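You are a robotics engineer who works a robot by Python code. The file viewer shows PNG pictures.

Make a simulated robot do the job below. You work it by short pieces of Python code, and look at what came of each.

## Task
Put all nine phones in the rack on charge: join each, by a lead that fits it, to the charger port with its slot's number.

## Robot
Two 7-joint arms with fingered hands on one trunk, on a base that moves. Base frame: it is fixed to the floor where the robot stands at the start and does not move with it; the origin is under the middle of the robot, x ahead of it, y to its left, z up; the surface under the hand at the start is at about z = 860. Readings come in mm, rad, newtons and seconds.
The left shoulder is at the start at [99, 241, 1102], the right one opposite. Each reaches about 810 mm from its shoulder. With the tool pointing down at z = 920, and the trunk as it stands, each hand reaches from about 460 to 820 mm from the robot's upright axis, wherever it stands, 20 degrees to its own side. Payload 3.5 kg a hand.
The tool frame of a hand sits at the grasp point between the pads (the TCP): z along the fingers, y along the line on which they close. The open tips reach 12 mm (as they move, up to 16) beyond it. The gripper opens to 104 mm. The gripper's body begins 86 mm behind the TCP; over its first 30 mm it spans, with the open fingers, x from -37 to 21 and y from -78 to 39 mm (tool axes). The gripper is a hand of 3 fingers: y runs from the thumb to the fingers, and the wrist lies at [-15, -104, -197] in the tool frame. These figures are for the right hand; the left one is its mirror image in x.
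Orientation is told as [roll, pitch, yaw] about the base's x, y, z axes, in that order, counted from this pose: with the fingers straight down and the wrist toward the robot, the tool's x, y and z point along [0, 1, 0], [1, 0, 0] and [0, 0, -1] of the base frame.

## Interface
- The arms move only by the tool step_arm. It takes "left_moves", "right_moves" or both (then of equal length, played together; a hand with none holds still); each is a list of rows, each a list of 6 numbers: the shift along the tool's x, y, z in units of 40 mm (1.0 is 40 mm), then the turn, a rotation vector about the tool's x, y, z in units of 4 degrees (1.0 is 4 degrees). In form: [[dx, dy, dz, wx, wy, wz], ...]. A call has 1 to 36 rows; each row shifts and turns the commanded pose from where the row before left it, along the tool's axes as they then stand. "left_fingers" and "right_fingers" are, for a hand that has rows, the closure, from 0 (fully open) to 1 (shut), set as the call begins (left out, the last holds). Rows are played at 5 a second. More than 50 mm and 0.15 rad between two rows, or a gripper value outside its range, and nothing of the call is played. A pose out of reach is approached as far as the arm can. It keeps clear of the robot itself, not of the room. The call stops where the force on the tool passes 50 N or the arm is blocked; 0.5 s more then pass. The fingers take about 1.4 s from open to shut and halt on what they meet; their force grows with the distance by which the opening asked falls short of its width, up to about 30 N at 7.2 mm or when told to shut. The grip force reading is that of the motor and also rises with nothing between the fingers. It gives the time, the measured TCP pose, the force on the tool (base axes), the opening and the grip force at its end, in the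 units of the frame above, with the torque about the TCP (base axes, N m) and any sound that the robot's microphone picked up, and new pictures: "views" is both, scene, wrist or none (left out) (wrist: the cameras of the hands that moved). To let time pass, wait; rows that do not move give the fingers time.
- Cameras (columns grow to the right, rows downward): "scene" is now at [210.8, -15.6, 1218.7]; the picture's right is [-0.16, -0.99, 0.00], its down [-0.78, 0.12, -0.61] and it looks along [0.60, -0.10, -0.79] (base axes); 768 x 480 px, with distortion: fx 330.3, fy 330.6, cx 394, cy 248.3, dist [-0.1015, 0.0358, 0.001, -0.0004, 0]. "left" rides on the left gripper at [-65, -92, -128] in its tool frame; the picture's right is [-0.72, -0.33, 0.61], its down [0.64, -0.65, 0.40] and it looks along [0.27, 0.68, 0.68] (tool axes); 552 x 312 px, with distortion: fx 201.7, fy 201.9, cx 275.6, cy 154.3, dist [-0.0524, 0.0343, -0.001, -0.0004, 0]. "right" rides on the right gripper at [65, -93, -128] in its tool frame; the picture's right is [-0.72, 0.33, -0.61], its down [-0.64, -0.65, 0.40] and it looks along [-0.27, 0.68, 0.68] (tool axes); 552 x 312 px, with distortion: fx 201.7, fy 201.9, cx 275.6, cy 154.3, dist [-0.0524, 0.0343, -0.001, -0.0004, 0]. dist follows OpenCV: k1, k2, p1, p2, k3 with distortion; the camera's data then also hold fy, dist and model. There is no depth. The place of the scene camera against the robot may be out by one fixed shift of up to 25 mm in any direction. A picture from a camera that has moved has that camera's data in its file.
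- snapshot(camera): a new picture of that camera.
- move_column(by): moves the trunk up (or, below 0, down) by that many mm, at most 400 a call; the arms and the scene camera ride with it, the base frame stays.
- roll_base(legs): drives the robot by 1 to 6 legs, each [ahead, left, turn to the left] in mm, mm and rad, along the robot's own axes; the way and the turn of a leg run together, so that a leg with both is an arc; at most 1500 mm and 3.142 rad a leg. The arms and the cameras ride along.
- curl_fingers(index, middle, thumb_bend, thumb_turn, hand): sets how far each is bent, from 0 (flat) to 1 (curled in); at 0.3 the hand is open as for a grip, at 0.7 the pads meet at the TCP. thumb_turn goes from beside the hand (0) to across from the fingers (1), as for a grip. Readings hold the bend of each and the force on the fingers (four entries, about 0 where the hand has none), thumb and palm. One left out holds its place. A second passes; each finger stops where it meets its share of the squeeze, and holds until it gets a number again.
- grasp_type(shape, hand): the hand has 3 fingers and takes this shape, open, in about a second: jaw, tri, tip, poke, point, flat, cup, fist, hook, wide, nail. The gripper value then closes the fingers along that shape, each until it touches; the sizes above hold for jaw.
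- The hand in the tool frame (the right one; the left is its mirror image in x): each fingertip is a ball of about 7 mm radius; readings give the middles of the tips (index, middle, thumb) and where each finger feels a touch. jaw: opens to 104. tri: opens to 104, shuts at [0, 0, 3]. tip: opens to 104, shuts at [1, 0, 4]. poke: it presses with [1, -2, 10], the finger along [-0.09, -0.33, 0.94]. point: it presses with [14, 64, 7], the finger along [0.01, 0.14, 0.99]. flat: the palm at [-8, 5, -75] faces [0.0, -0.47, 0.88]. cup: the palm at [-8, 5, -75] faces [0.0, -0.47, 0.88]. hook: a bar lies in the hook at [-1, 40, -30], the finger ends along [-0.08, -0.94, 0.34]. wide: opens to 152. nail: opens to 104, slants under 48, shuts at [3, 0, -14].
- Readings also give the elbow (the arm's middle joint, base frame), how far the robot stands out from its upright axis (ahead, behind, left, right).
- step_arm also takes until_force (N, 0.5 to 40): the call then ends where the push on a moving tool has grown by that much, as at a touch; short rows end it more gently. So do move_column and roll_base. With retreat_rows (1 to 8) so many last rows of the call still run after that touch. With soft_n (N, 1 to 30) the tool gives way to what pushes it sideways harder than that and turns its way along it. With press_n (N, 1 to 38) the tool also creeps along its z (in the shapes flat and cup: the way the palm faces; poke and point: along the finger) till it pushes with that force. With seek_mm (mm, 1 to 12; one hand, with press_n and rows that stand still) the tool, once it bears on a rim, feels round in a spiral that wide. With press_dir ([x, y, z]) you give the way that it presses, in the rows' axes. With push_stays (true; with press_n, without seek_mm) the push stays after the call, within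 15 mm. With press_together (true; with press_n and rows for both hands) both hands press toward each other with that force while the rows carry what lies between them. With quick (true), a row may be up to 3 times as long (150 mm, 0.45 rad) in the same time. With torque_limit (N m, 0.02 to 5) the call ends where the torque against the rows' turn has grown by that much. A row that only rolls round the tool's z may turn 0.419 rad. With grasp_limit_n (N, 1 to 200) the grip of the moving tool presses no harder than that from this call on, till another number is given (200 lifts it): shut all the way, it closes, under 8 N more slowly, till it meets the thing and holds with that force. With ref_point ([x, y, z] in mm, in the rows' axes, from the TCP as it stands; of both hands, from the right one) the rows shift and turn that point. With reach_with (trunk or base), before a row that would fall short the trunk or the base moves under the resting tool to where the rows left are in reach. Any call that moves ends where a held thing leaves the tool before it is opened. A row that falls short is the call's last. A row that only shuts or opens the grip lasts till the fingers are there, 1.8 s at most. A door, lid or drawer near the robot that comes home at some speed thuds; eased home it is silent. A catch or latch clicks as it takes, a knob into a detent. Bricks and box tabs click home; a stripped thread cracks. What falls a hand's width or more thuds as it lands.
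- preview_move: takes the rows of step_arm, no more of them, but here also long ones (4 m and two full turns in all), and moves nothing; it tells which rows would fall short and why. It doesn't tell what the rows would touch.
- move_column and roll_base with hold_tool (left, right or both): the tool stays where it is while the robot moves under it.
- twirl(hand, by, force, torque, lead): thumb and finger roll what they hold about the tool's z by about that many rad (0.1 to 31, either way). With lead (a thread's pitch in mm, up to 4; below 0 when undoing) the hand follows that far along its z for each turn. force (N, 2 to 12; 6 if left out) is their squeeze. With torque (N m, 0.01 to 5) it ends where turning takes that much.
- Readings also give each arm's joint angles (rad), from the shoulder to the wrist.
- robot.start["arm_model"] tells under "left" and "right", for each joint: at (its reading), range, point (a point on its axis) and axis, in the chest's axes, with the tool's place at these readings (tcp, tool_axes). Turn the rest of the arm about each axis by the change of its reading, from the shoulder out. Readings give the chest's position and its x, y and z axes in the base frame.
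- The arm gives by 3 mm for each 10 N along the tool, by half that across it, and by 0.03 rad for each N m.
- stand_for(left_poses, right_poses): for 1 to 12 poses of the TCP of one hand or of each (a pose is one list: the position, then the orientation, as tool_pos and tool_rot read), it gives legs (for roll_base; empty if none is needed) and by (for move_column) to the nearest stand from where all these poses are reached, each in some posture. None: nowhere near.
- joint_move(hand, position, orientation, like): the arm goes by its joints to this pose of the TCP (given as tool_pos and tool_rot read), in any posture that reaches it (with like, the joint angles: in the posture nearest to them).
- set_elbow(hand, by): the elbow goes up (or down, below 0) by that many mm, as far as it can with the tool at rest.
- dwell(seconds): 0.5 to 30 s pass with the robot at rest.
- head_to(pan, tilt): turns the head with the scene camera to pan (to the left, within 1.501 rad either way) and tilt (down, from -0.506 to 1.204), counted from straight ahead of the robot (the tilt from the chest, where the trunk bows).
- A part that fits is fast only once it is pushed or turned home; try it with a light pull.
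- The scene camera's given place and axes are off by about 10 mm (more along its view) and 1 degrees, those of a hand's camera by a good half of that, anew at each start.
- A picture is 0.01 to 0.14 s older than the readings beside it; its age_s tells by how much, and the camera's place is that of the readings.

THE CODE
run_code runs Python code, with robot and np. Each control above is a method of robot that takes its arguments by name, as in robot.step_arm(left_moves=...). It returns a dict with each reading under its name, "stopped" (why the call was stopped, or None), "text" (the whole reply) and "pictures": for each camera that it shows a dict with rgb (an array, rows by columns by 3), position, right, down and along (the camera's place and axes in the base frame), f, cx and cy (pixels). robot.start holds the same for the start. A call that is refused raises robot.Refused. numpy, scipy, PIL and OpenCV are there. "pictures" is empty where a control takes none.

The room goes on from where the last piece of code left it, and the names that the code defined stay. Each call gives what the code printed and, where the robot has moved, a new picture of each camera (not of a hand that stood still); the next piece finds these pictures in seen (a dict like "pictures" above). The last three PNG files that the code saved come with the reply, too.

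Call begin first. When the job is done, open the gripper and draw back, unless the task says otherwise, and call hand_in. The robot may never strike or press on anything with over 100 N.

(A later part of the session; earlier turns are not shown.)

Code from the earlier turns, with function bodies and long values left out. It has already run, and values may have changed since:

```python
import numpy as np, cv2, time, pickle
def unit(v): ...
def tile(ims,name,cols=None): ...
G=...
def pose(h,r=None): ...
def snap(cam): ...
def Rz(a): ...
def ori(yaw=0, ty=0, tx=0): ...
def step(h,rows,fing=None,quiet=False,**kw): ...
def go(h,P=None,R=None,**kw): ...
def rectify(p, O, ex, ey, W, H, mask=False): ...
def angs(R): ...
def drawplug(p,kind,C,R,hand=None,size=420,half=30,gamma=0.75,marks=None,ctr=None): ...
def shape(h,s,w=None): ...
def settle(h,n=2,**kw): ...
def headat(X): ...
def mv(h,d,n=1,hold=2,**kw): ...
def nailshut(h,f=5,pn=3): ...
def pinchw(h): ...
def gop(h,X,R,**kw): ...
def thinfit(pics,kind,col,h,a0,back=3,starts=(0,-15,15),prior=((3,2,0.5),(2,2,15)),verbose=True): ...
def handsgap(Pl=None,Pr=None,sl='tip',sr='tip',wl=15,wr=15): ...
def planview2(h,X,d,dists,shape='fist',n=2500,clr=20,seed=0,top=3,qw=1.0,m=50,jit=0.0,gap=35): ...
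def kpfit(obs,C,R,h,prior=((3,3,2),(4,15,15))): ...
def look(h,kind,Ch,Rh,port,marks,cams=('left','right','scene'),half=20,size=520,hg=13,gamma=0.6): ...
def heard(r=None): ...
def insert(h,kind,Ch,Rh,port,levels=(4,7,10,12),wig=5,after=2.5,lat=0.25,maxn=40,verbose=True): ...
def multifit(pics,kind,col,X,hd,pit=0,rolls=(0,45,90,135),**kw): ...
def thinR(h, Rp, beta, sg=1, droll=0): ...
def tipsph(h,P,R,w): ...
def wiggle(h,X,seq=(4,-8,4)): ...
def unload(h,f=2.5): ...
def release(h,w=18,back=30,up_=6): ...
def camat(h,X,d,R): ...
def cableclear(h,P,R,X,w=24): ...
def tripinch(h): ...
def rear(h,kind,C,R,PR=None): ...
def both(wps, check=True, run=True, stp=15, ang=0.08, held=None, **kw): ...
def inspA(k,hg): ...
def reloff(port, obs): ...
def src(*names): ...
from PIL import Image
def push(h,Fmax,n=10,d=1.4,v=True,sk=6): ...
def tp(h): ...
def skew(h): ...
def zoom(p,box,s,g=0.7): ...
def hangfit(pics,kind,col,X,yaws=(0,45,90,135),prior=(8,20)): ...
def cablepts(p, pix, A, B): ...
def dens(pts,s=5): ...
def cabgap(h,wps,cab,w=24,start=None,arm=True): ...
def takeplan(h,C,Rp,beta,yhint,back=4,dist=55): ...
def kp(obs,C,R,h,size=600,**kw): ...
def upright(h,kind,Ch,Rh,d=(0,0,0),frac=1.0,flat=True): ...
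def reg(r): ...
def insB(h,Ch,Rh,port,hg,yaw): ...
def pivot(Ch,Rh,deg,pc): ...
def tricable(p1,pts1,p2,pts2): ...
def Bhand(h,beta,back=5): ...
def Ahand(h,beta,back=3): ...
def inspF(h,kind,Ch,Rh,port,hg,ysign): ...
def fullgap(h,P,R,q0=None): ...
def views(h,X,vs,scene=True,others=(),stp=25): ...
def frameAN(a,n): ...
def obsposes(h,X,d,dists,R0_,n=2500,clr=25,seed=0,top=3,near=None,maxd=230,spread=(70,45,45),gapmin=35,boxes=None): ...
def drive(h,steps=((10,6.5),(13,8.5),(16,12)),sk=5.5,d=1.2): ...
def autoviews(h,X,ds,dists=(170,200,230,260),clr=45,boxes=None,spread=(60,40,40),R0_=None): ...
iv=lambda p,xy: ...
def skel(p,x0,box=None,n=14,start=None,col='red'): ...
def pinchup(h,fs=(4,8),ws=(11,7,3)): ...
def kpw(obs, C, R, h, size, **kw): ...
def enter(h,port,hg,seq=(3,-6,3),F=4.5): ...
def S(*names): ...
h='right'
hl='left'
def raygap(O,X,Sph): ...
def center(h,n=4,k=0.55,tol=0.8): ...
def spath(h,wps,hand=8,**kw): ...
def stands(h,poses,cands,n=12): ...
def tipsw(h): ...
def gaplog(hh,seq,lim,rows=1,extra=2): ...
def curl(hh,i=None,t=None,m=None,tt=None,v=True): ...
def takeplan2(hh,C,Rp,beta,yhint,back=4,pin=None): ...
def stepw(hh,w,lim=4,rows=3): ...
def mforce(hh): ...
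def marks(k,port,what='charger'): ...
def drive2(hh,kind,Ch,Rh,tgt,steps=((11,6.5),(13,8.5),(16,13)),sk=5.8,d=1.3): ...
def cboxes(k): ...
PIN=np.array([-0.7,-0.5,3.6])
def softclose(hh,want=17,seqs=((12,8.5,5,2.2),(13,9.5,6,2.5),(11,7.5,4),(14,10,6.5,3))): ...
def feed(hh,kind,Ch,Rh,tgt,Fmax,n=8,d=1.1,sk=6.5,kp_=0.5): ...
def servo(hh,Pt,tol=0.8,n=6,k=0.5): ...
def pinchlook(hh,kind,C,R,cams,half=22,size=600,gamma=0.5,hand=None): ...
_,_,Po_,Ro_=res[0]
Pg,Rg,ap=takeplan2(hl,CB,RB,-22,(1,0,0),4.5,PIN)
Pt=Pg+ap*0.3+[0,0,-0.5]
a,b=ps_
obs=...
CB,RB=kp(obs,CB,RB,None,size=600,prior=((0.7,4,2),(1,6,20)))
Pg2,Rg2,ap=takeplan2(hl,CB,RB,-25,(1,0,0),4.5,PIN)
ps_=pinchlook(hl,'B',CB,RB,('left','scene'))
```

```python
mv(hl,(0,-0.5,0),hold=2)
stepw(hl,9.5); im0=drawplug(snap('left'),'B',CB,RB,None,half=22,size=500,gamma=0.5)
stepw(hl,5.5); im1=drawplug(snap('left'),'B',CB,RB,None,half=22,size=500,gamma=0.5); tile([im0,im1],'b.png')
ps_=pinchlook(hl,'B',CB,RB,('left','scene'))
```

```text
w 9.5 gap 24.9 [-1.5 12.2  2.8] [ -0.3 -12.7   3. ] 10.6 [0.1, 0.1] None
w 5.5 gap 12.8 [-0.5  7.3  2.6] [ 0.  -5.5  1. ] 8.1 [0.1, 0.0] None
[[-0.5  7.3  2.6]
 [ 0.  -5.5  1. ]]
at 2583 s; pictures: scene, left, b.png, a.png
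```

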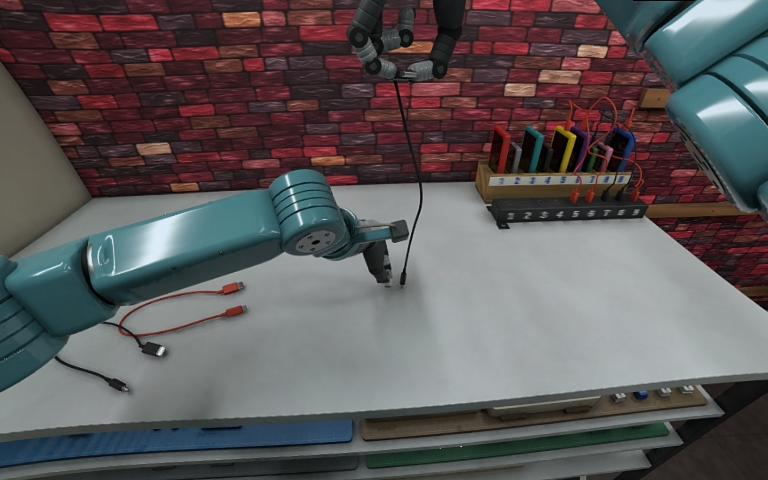

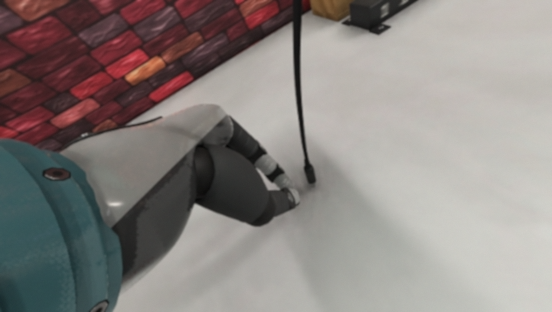

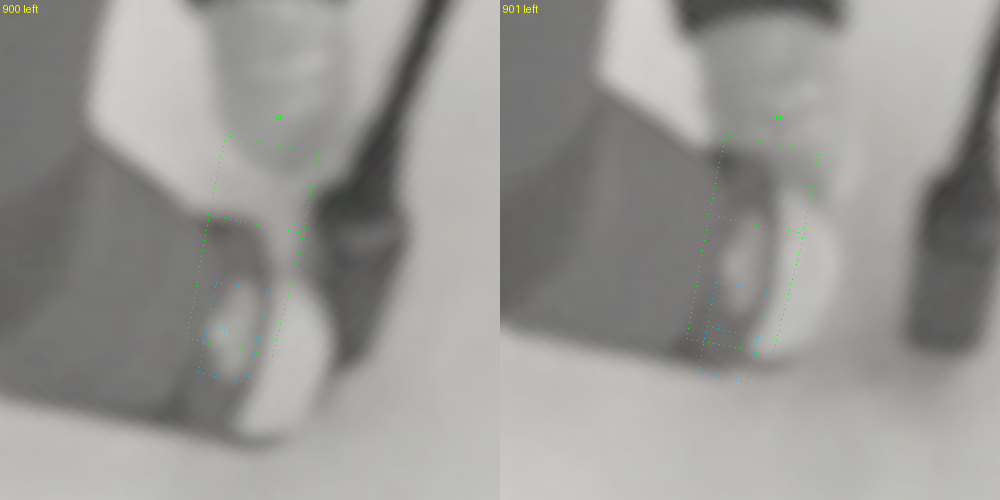

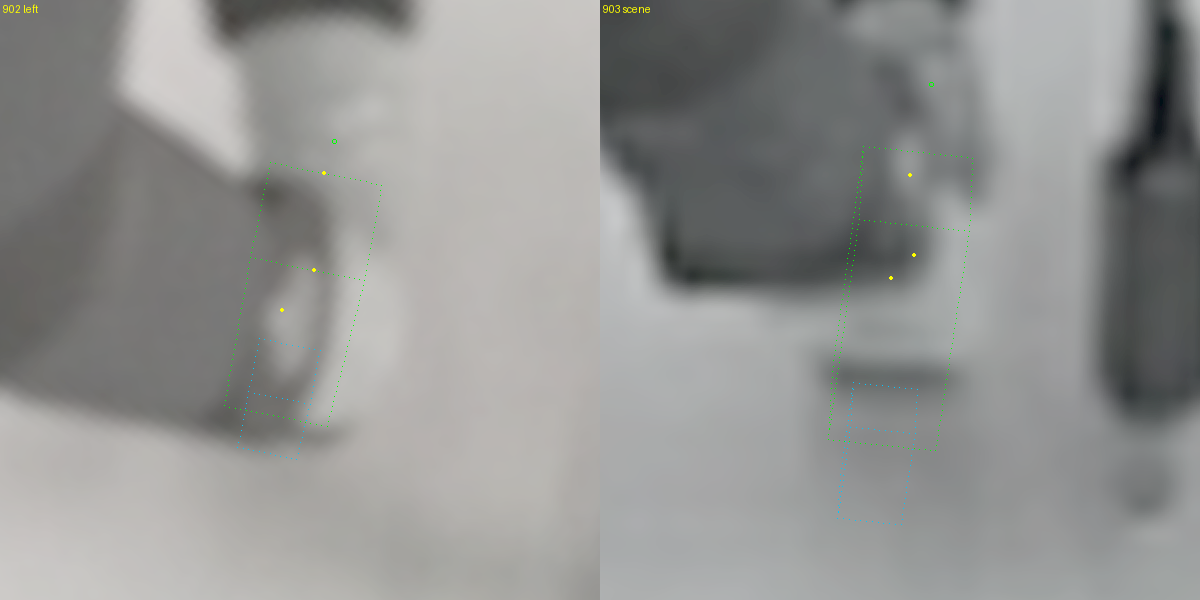

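```python
step(hl,[[0]*6]*2,fing=1-20/103.,quiet=True)
go(hl,pose(hl)[0]+[10,70,25],stp=10,quiet=True)
for s in ('tri','jaw'):
    shape(hl,s)
    for w in (24,14,7,2):
        step(hl,[[0]*6]*3,fing=1-w/103.,grasp_limit_n=4,quiet=True); print(s,w,G.r[hl+'_fingertips'],G.r[hl+'_grip_width'])
    step(hl,[[0]*6]*3,fing=1-20/103.,quiet=True)
shape(hl,'tri',8)
```

```text
tri 24 [[-7.8, 19.6, 4.1], [8.9, 19.2, 4.0], [0.4, -20.5, 2.8]] 25.9
tri 14 [[-8.8, 14.1, 4.3], [9.0, 13.4, 3.5], [0.3, -15.2, 3.1]] 14.0
tri 7 [[-8.9, 11.7, 3.4], [8.1, 10.2, 3.5], [-0.7, -11.1, 2.8]] 7.4
tri 2 [[-9.1, 6.1, 3.7], [8.9, 4.5, 4.2], [-0.3, -4.1, 2.7]] 0.0
jaw 24 [[-5.4, 19.0, 3.7], [11.4, 18.8, 3.9], [0.2, -19.3, 3.5]] 25.4
jaw 14 [[-6.4, 13.5, 3.3], [10.8, 13.9, 3.4], [0.2, -14.8, 3.6]] 13.3
jaw 7 [[-5.7, 10.0, 3.8], [10.5, 11.1, 4.2], [0.6, -11.5, 2.9]] 7.1
jaw 2 [[-5.4, 4.9, 4.3], [10.4, 3.8, 3.3], [0.3, -3.3, 2.1]] 0.0
at 2607 s; pictures: scene, left
```

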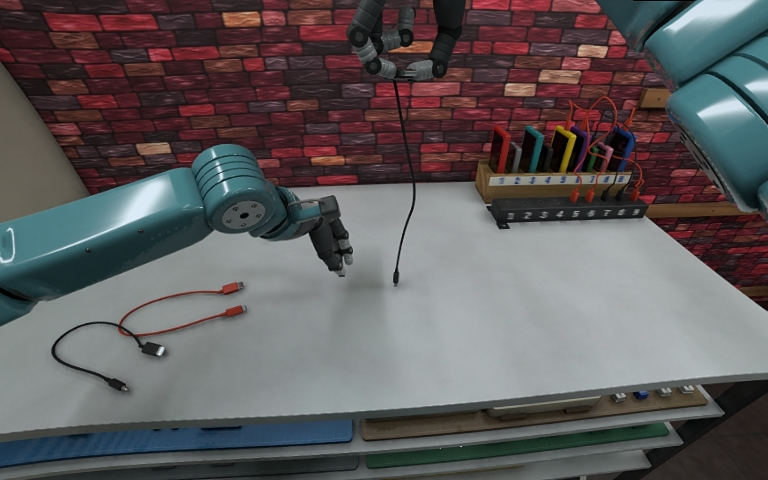

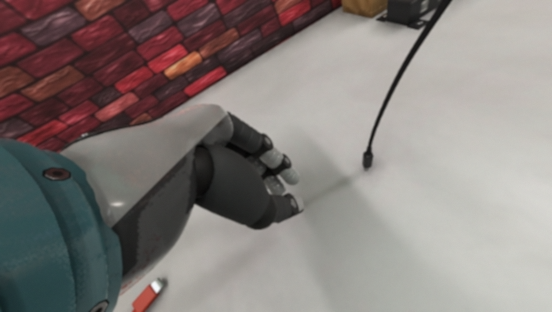

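```python
shape(hl,'tip',22)
Pr,Rr_=pose(h); go(h,Pr+[0,0,22],stp=3,quiet=True)
spath(hl,[((590,240,935),Ro_)],stp=15); reg(robot.dwell(seconds=10))
X=np.array([484,131.5,903.5])
ps_=[snap('left'),snap('scene')]
tile([drawplug(q,None,X,RB,None,half=30,size=600,gamma=0.5,marks=[X]) for q in ps_],'a.png')
```

```text
t2615 l P[590.5 240.7 935.5] F[ 0.2 -0.7  0. ] w20.7 ff(0.0, 0.1, 0.0) err 1.0 mm 0.2 deg
at 2625 s; pictures: scene, right, left, a.png
```

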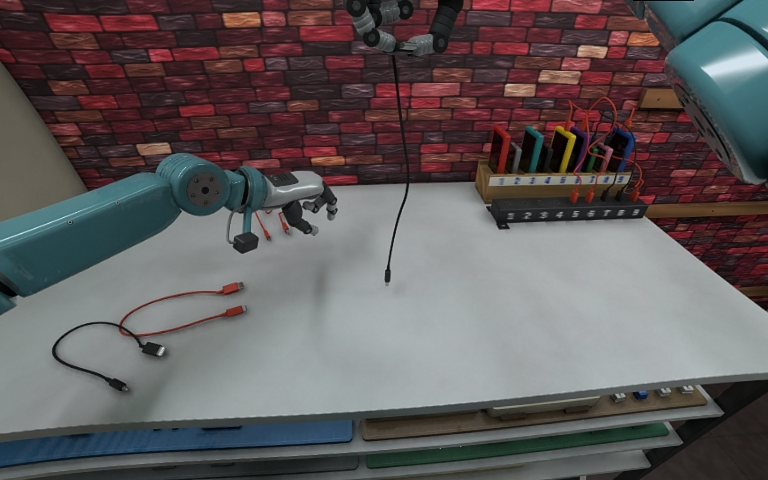

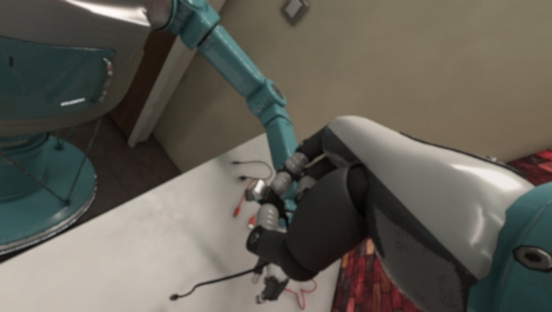

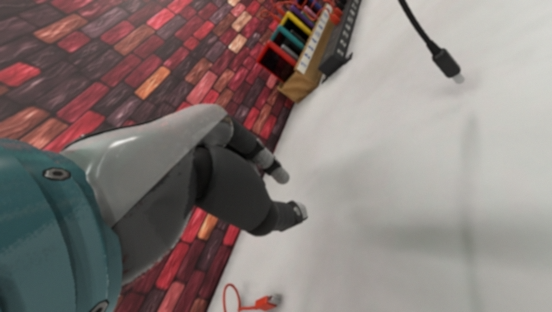

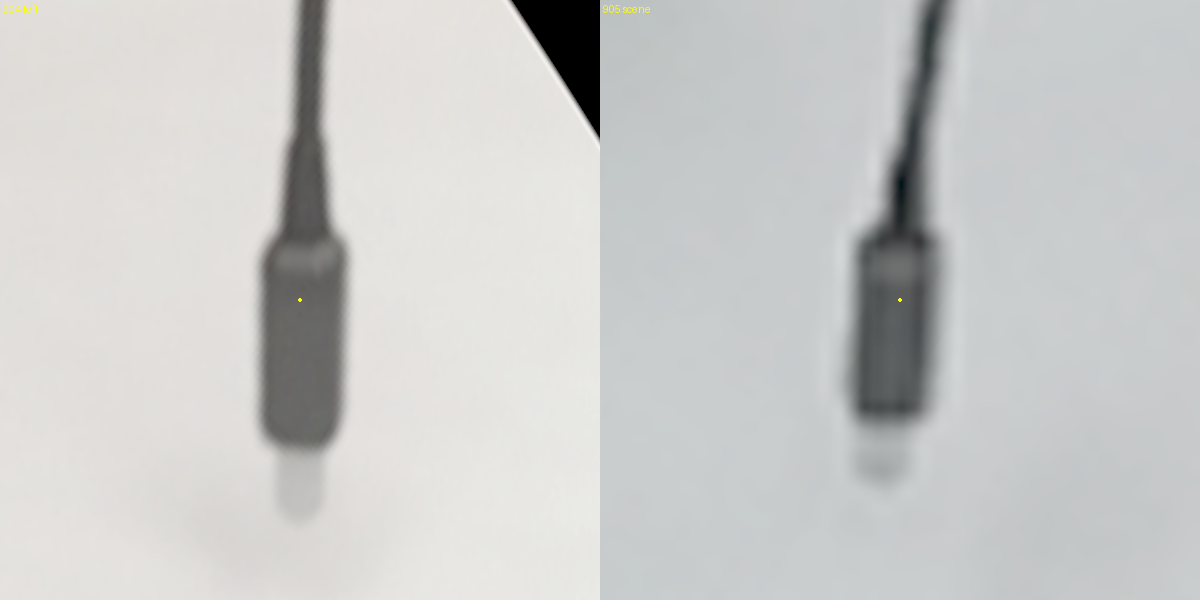

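```python
a,b=ps_
obs=[(a,(299,508),(20,0,0)),(a,(301,428),(11,0,0)),(a,(305,250),(-11,0,0)),(a,(309,137),(-22,0,0)),
(b,(880,470),(20,0,0)),(b,(886,400),(11,0,0)),(b,(900,248),(-11,0,0)),(b,(908,150),(-22,0,0))]
CB,RB=kp(obs,X,frameAN([0,0,-1.],Rz(0)@[1.,0,0]),None,size=600,prior=((6,6,6),(1,20,20)))
Pg,Rg,ap=takeplan2(hl,CB,RB,-25,(1,0,0),4.5,PIN); print(Pg,angs(Rg),ap)
wps=[(Pg-ap*70+[0,0,20],Rg),(Pg-ap*18,Rg)]
spath(hl,wps[:1],stp=15); spath(hl,wps[1:],stp=7); go(hl,Pg,Rg,stp=3); settle(hl,3); servo(hl,Pg,tol=0.8,k=0.4,n=4)
ps_=pinchlook(hl,'B',CB,RB,('left','scene'))
```

```text
kp change [ 3.6  0.9 -0.3  0.  -0.1  3.8] rms 0.29 C [483.7 132.4 899.9] a [0.001, 0.066, -0.998]
[484.22 134.04 907.49] [ -0.03 -21.23  -0.08] [ 0. -1.  0.]
t2627 l P[484.8 205.  926.6] F[-1.  -0.7  0.4] w20.7 ff(0.0, 0.1, 0.1) err 1.5 mm 0.4 deg
t2630 l P[483.1 151.9 908.4] F[-0.1 -0.5  0. ] w20.7 ff(0.1, 0.0, 0.0) err 1.4 mm 0.3 deg
t2632 l P[485.7 132.8 907.4] F[-0.5  0.7  0. ] w20.7 ff(0.1, 0.1, 0.0) err 2.0 mm 0.4 deg
servo 3 [-0.4 -0.  -0.4]
[[ -1.7  17.9   4. ]
 [  0.1 -20.2   3.1]]
at 2637 s; pictures: scene, left, a.png
```

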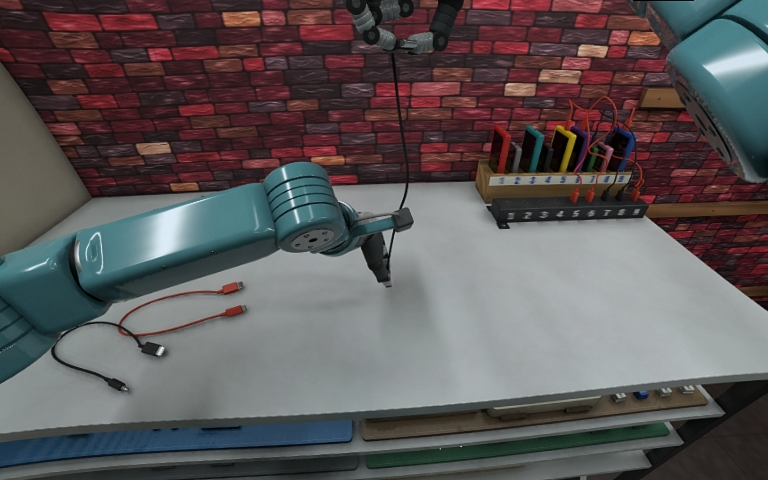

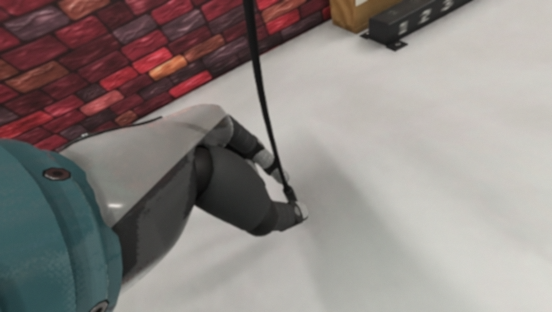

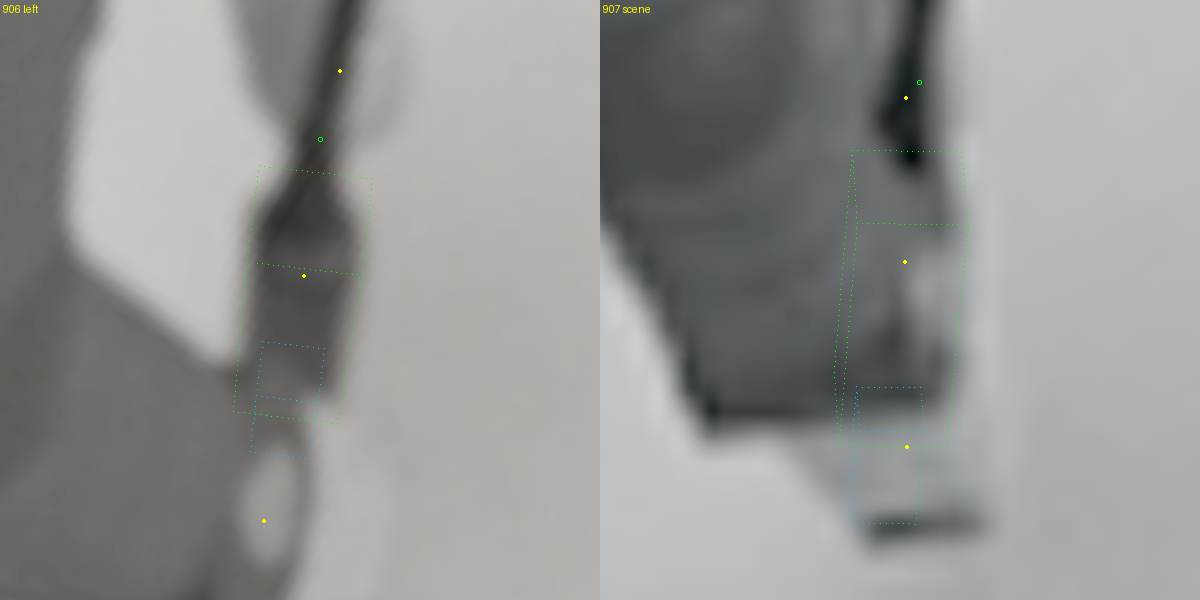

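```python
stepw(hl,0,8,rows=4)
ps_=pinchlook(hl,'B',CB,RB,('left','scene'))
```

```text
w 0 gap 13.0 [-2.1  5.7  4.2] [-0.2 -7.3  1.8] 1.0 [6.8, 6.9] [[-2.2, 3.1, 4.2], None, [0.7, -5.2, 3.1]]
[[-2.1  5.7  4.2]
 [-0.2 -7.3  1.8]]
at 2638 s; pictures: scene, left, a.png
```

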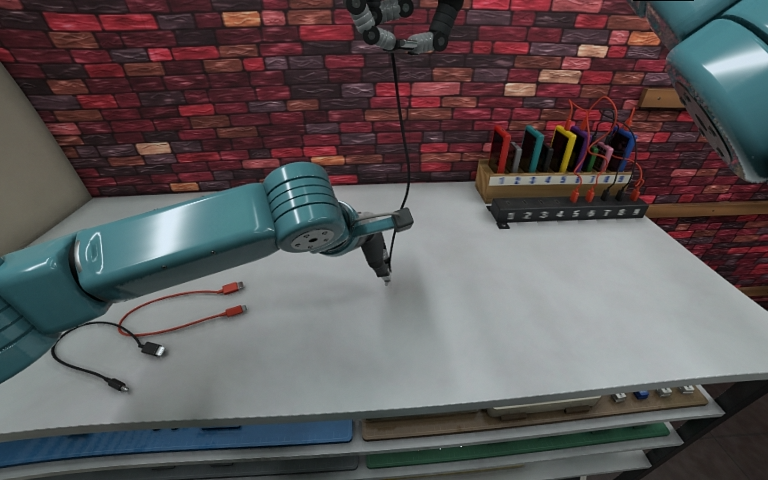

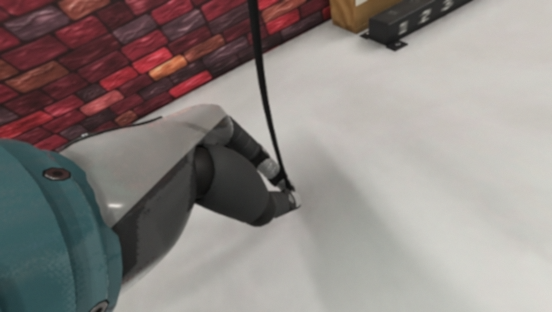

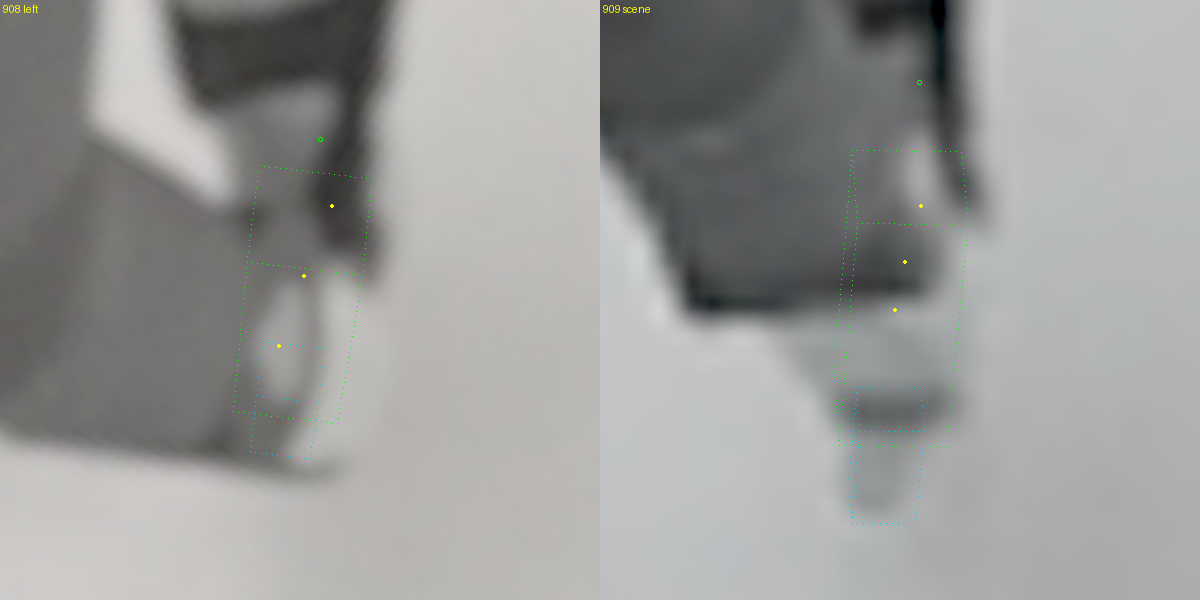

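```python
reg(robot.dwell(seconds=5)); tp(hl)
for l in (6,4,3):
    stepw(hl,0,l)
ps_=pinchlook(hl,'B',CB,RB,('left','scene'))
```

```text
left tip [0.7, 1.0, 0.69, 1.0] [[-0.7, 4.7, 3.7], [9.1, -3.4, -59.3], [-0.8, -8.4, 1.5]] 0.9 [6.4, 6.5] [[-1.5, 2.7, 3.6], None, [-1.2, -5.4, 3.1]]
w 0 gap 14.1 [-1.7  6.4  5. ] [-0.6 -7.7  3. ] 0.0 [4.9, 4.9] [[-1.2, 4.1, 4.4], None, [-0.5, -4.6, 3.1]]
w 0 gap 14.1 [-1.7  6.4  5. ] [-0.6 -7.7  3. ] 0.0 [2.8, 2.9] [[-1.2, 4.0, 3.9], None, [-0.7, -4.6, 2.9]]
w 0 gap 15.8 [-1.7  6.4  5. ] [-0.8 -9.4  2.7] 0.0 [2.4, 2.4] [[-0.8, 4.5, 3.9], None, [-0.8, -4.5, 3.1]]
[[-1.7  6.4  5. ]
 [-0.8 -9.4  2.7]]
at 2646 s; pictures: scene, a.png
```

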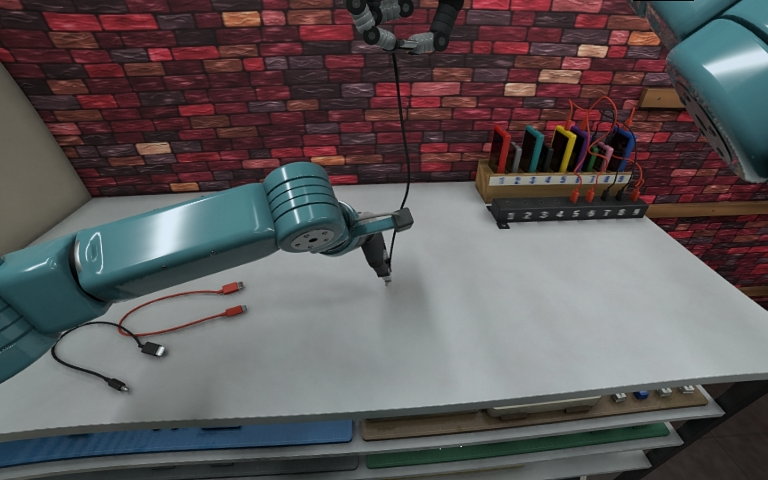

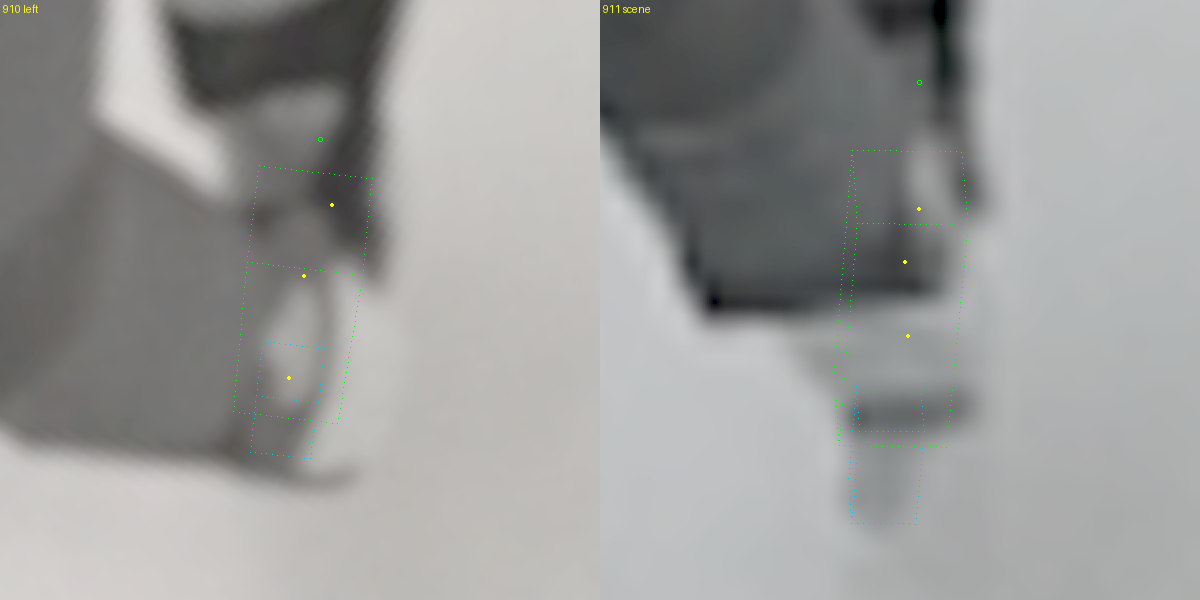

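```python
stepw(hl,0,1.5)
stepw(hl,5,4)
ps_=pinchlook(hl,'B',CB,RB,('left','scene'))
```

```text
w 0 gap 16.2 [-0.7  7.1  5.7] [ 0.3 -9.1  3.4] 0.0 [1.0, 0.9] [[0.2, 4.1, 4.1], None, [-1.3, -4.7, 3.2]]
w 5 gap 19.5 [-1.1 10.1  4.8] [ 0.1 -9.4  3.4] 4.4 [0.0, 0.0] None
[[-1.1 10.1  4.8]
 [ 0.1 -9.4  3.4]]
at 2650 s; pictures: scene, left, a.png
```

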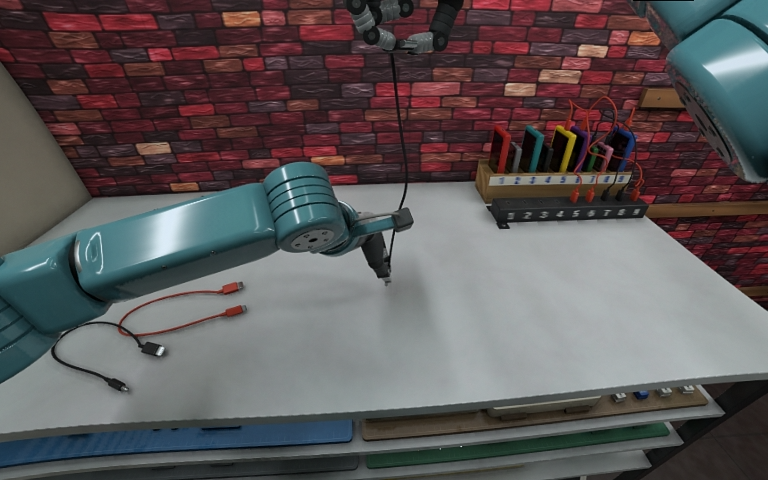

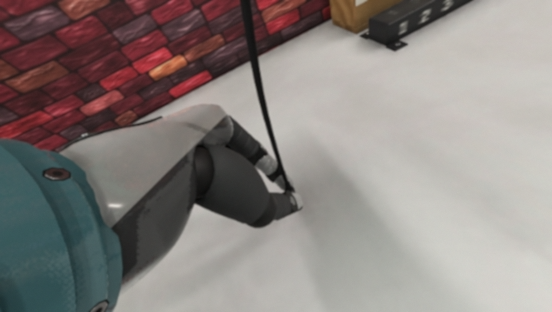

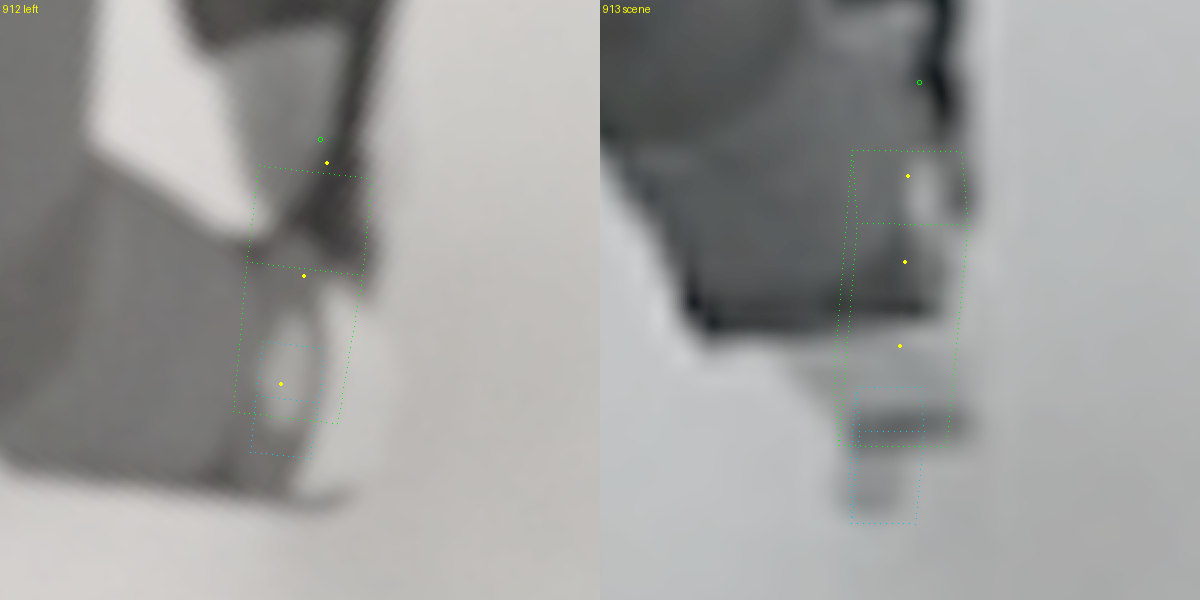

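```python
stepw(hl,1.5,4)
stepw(hl,0,4)
ps_=pinchlook(hl,'B',CB,RB,('left','scene'))
```

```text
w 1.5 gap 14.4 [-1.7  6.5  4.3] [-0.4 -7.9  2.8] 2.4 [2.8, 2.7] [[-0.8, 3.6, 4.4], None, [0.4, -4.8, 3.4]]
w 0 gap 14.4 [-1.7  6.5  4.3] [-0.4 -7.9  2.8] 2.4 [2.9, 2.8] [[-1.1, 4.4, 3.7], None, [0.1, -5.6, 2.7]]
[[-1.7  6.5  4.3]
 [-0.4 -7.9  2.8]]
at 2655 s; pictures: scene, a.png
```

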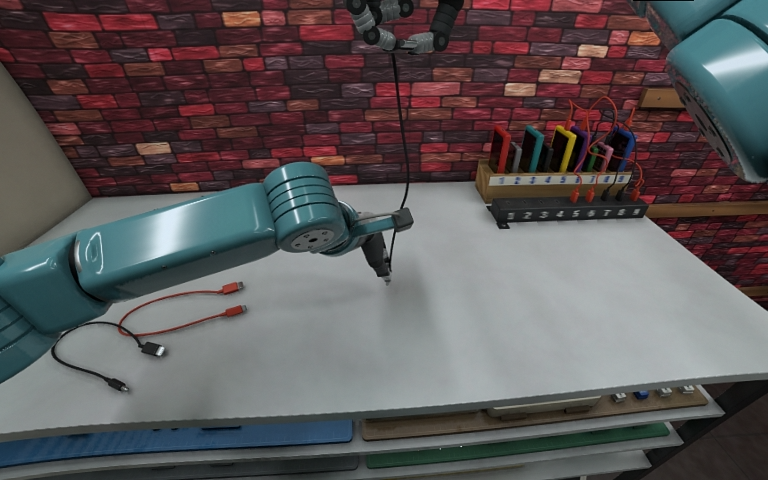

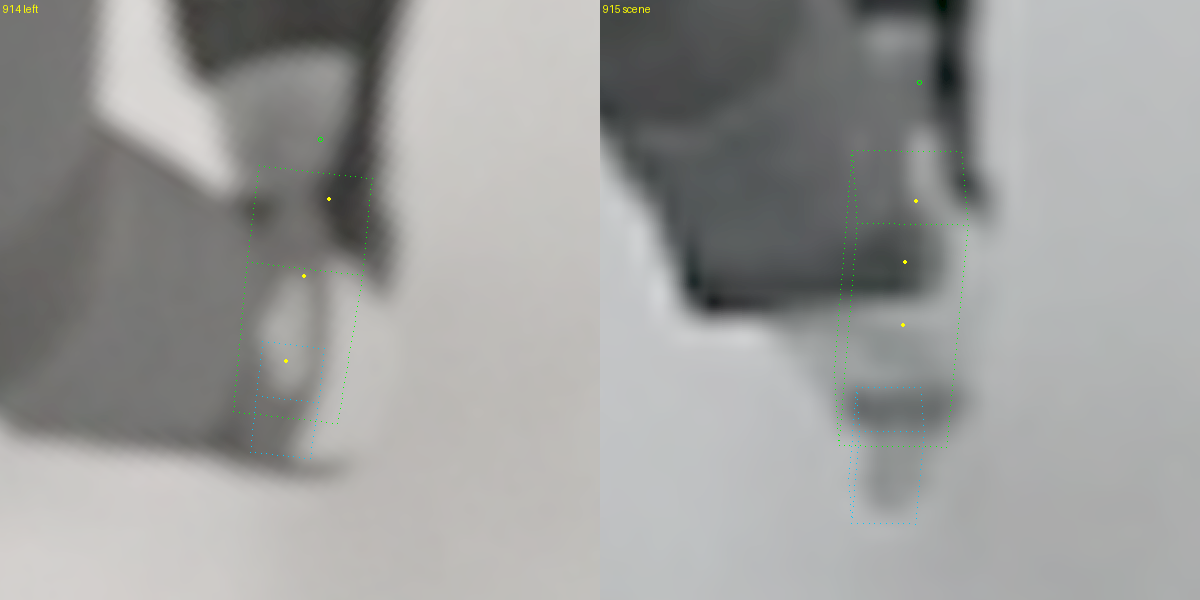

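```python
def bofs(hh,show=None):
    # sideways offset (mm, to the picture's right) and height of the dark plug top against the pinch line, in the hand's own camera
    q=snap(hh); P,R=pose(hh); X=P+R@PIN; v=unit(X-q['position']); y=R[:,1]; ey=-unit(y-v*(v@y)); ex=np.cross(ey,v)
    s=10; hf=15; a=rectify(q,X-ex*hf-ey*hf,ex/s,ey/s,2*hf*s,2*hf*s).astype(float).mean(2)
    band=a[hf*s-35:hf*s+5,hf*s-75:hf*s+75].mean(0); bg=np.percentile(band,85); fg=band.min(); w=np.clip((bg-band)/(bg-fg)-0.25,0,0.5)
    c=(w@np.arange(len(w)))/w.sum(); wd=w.sum()/0.5/s
    if show is not None: show.append(Image.fromarray((255*(a/255)**0.5).astype(np.uint8)).convert('RGB'))
    return (c-75+0.5)/s,wd,ex
def recentre(hh,aim=0.5,wait=10,show=None):
    step(hh,[[0]*6]*3,fing=1-21/103.,grasp_limit_n=8,quiet=True); reg(robot.dwell(seconds=wait))
    for i in range(5):
        o=[]
        for k in range(2): o.append(bofs(hh)); reg(robot.dwell(seconds=0.55))
        if abs(o[0][0]-o[1][0])>0.7: reg(robot.dwell(seconds=4)); continue
        e=(o[0][0]+o[1][0])/2-aim
        if abs(e)<0.35: break
        d=o[0][2].copy(); d[2]=0; mv(hh,unit(d)*np.clip(e*0.6,-2,2),hold=3)
    o=bofs(hh,show); print('offset %.1f width %.1f'%o[:2],pose(hh)[0].round(1)); return o[0]
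ims=[]; got=False
for seq in (((7.5,8),(4,4),(0,4)),((5.5,8),(2,4)),((6.5,4),(3,4))):
    recentre(hl,show=ims)
    for w,l in seq:
        g=stepw(hl,w,l); held=min(G.r[hl+'_finger forces'][0::4])>0.7
        if held or g<14: break
    bofs(hl,ims)
    if held and g>=17: got=True; break
print(got); tile(ims,'a.png')
```

```text
offset 2.1 width 8.2 [484.2 132.7 906.9]
w 7.5 gap 20.9 [0.3 9.9 4. ] [ -0.1 -11.    2. ] 8.9 [0.0, 0.0] None
w 4 gap 15.2 [-1.   7.4  2.8] [-0.2 -7.8  1.6] 8.7 [1.3, 1.3] [[-1.1, 5.6, 3.2], None, [-1.7, -3.1, 3.0]]
offset -5.2 width 4.5 [484.1 126.7 907.3]
w 5.5 gap 21.2 [-0.9 10.5  4.1] [ -0.1 -10.7   2.9] 6.1 [0.0, 0.0] None
w 2 gap 9.6 [-2.3  2.3  4. ] [-0.5 -7.3  2.5] 0.1 [0.0, 0.0] None
offset 0.2 width 7.7 [484.1 133.9 908.2]
w 6.5 gap 21.7 [-0.3 10.1  4.1] [  0.4 -11.6   3. ] 4.8 [0.1, 0.1] None
w 3 gap 13.8 [-0.9  7.   2.2] [ 0.3 -6.8  2.5] 5.1 [1.8, 1.9] [[-1.1, 5.1, 3.2], None, [-1.1, -3.8, 2.7]]
False
at 2768 s; pictures: scene, a.png
```

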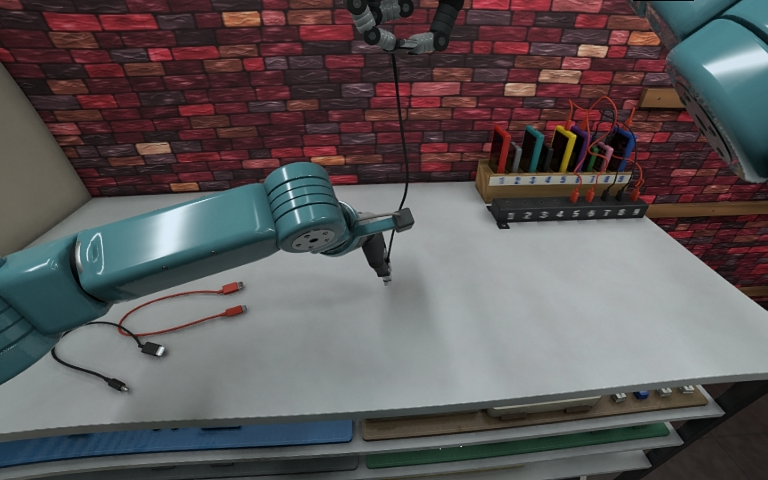

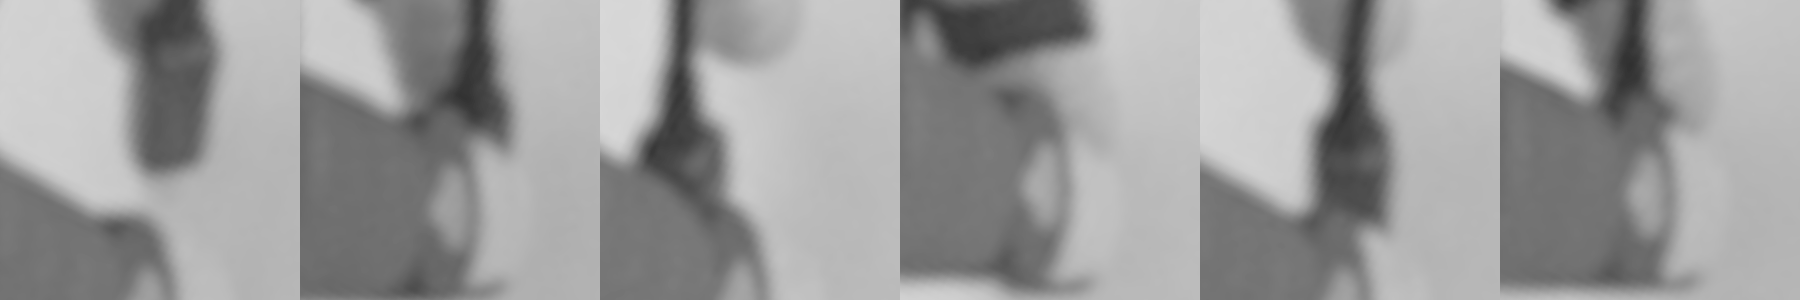

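```python
stepw(hl,0,4); stepw(hl,0,6.5); reg(robot.dwell(seconds=3)); tp(hl)
ps_=pinchlook(hl,'B',CB,RB,('left','scene'))
```

```text
w 0 gap 13.8 [-0.9  7.   2.2] [ 0.3 -6.8  2.5] 5.0 [2.1, 2.1] [[-0.5, 4.8, 3.1], None, [-1.1, -4.6, 3.1]]
w 0 gap 13.0 [-1.3  6.2  3.9] [ 0.3 -6.8  2.5] 2.3 [4.6, 4.6] [[-1.3, 5.5, 2.8], None, [-1.2, -3.8, 2.7]]
left tip [0.7, 1.0, 0.69, 1.0] [[-1.3, 6.2, 3.9], [7.7, -2.7, -58.1], [0.3, -6.8, 2.5]] 2.3 [4.6, 4.6] [[-0.9, 5.4, 3.2], None, [-0.7, -3.4, 3.5]]
[[-1.3  6.2  3.9]
 [ 0.3 -6.8  2.5]]
at 2772 s; pictures: scene, a.png
```

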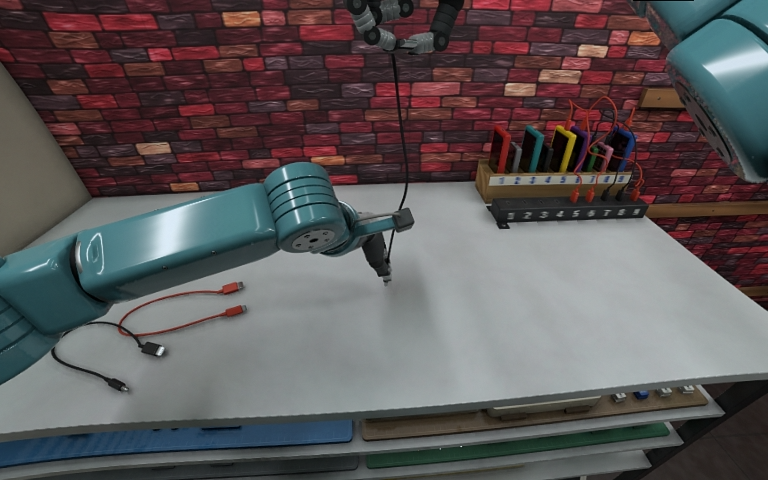

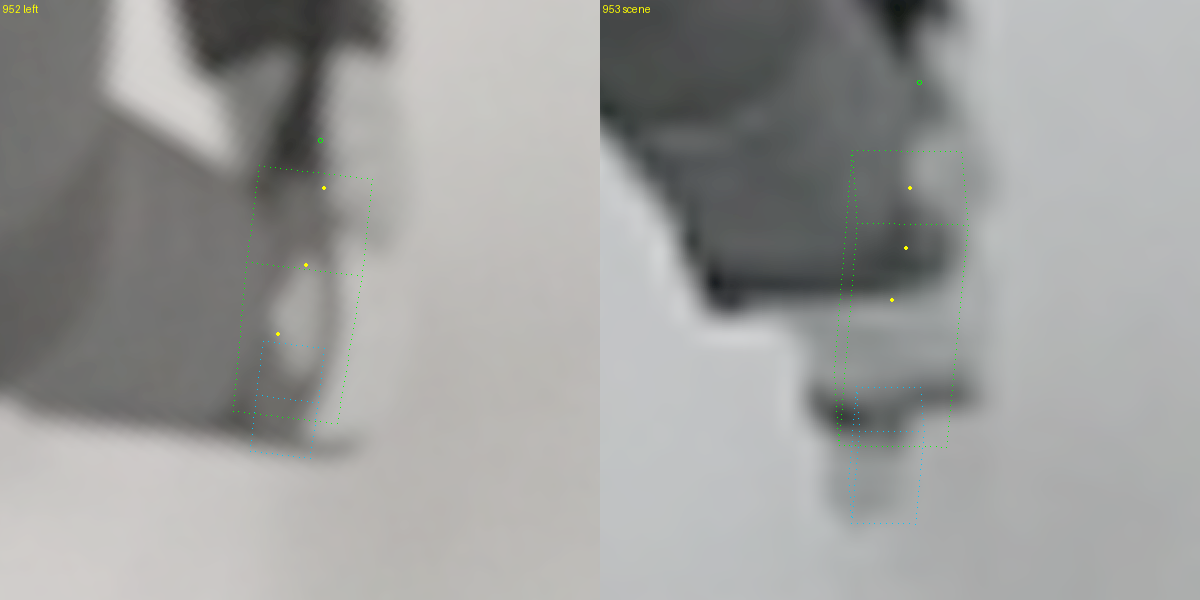

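```python
ims=[]; bofs(hl,ims); reg(robot.dwell(seconds=25)); bofs(hl,ims); tp(hl)
P,R=pose(hl); go(hl,P+[0,25,20],stp=8,quiet=True); reg(robot.dwell(seconds=3)); bofs(hl,ims); tp(hl)
go(hl,P+[0,-20,20],stp=8,quiet=True); reg(robot.dwell(seconds=3)); bofs(hl,ims); tp(hl)
go(hl,P+[0,0,40],stp=8,quiet=True); reg(robot.dwell(seconds=3)); bofs(hl,ims); tp(hl)
tile(ims,'a.png')
```

```text
left tip [0.7, 1.0, 0.69, 1.0] [[-1.3, 6.2, 3.9], [7.7, -2.7, -58.1], [-1.7, -6.2, 2.1]] 2.3 [4.6, 4.6] [[-1.3, 5.0, 2.9], None, [-1.1, -4.0, 3.4]]
left tip [0.7, 1.0, 0.69, 1.0] [[-1.3, 6.2, 3.9], [7.7, -2.7, -58.1], [-1.7, -6.2, 2.1]] 2.3 [4.7, 4.5] [[-1.1, 5.1, 3.4], None, [-0.9, -4.0, 2.7]]
left tip [0.7, 1.0, 0.69, 1.0] [[-1.3, 6.2, 3.9], [7.7, -2.7, -58.1], [-1.7, -6.2, 2.1]] 2.3 [4.6, 4.4] [[-1.2, 4.9, 2.6], None, [-1.5, -3.2, 2.7]]
left tip [0.7, 1.0, 0.69, 1.0] [[-1.3, 6.2, 3.9], [7.7, -2.7, -58.1], [-1.7, -6.2, 2.1]] 2.3 [5.0, 5.0] [[-1.0, 4.6, 3.2], None, [-0.1, -4.2, 3.0]]
at 2810 s; pictures: scene, left, a.png
```

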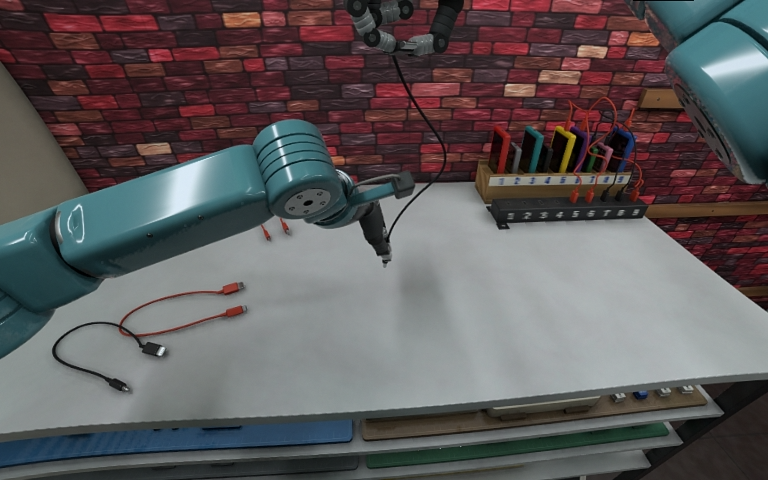

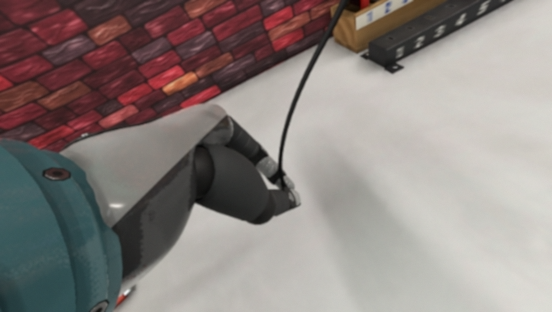

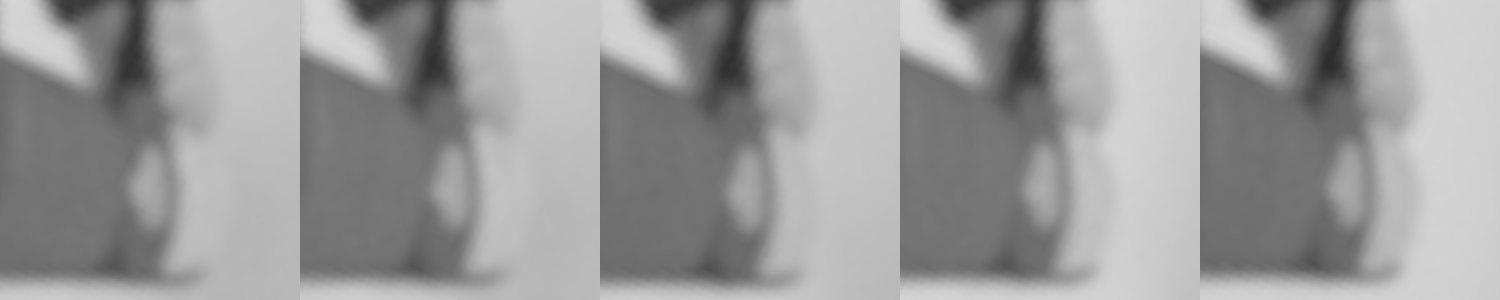

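```python
Rl=ori(-15,-22,0); Rr_=pose(h)[1]
wps=[(((486,165,1040),Rl),((425,10,1160),Rr_)),(((495,190,1130),Rl),((430,10,1090),Rr_)),(((500,200,1220),Rl),((440,75,1005),Rr_))]
rep=both(wps,run=False)
if rep['gap']>25 and rep['err']<3:
    both(wps,stp=10); tp(hl); tp(h); headat((480,130,1080)); ps_=[snap('scene')]
```

```text
{'gap': 55.9, 'len': 256, 'err': 0.2, 'clr': (110.5, 'table', 28, 'left')}
{'gap': 55.9, 'len': 256, 'err': 0.4, 'clr': (102.7, 'table', 28, 'left')}
t2817 l P[ 500.2  202.2 1220.2] F[-0.5  0.3 -0.4] w2.3 ff(5.0, 0.0, 5.0) err 2.2
t2817 r P[ 443.4   75.5 1003.2] F[-0.9  0.4  0.1] w10.6 ff(6.5, 0.1, 6.5) err 3.9
left tip [0.7, 1.0, 0.69, 1.0] [[-1.3, 6.2, 3.9], [7.7, -2.7, -58.1], [-0.1, -6.6, 2.8]] 2.3 [5.0, 5.0] [[-0.2, 4.9, 3.1], None, [-0.5, -4.0, 3.2]]
right nail [0.74, 1.0, 0.5, 1.0] [[3.5, 12.8, -13.8], [-7.9, -2.4, -57.8], [3.6, -14.9, -15.4]] 10.6 [6.5, 6.5] [[2.4, 7.3, -13.6], None, [3.6, -9.3, -13.8]]
at 2818 s; pictures: scene, right, left
```

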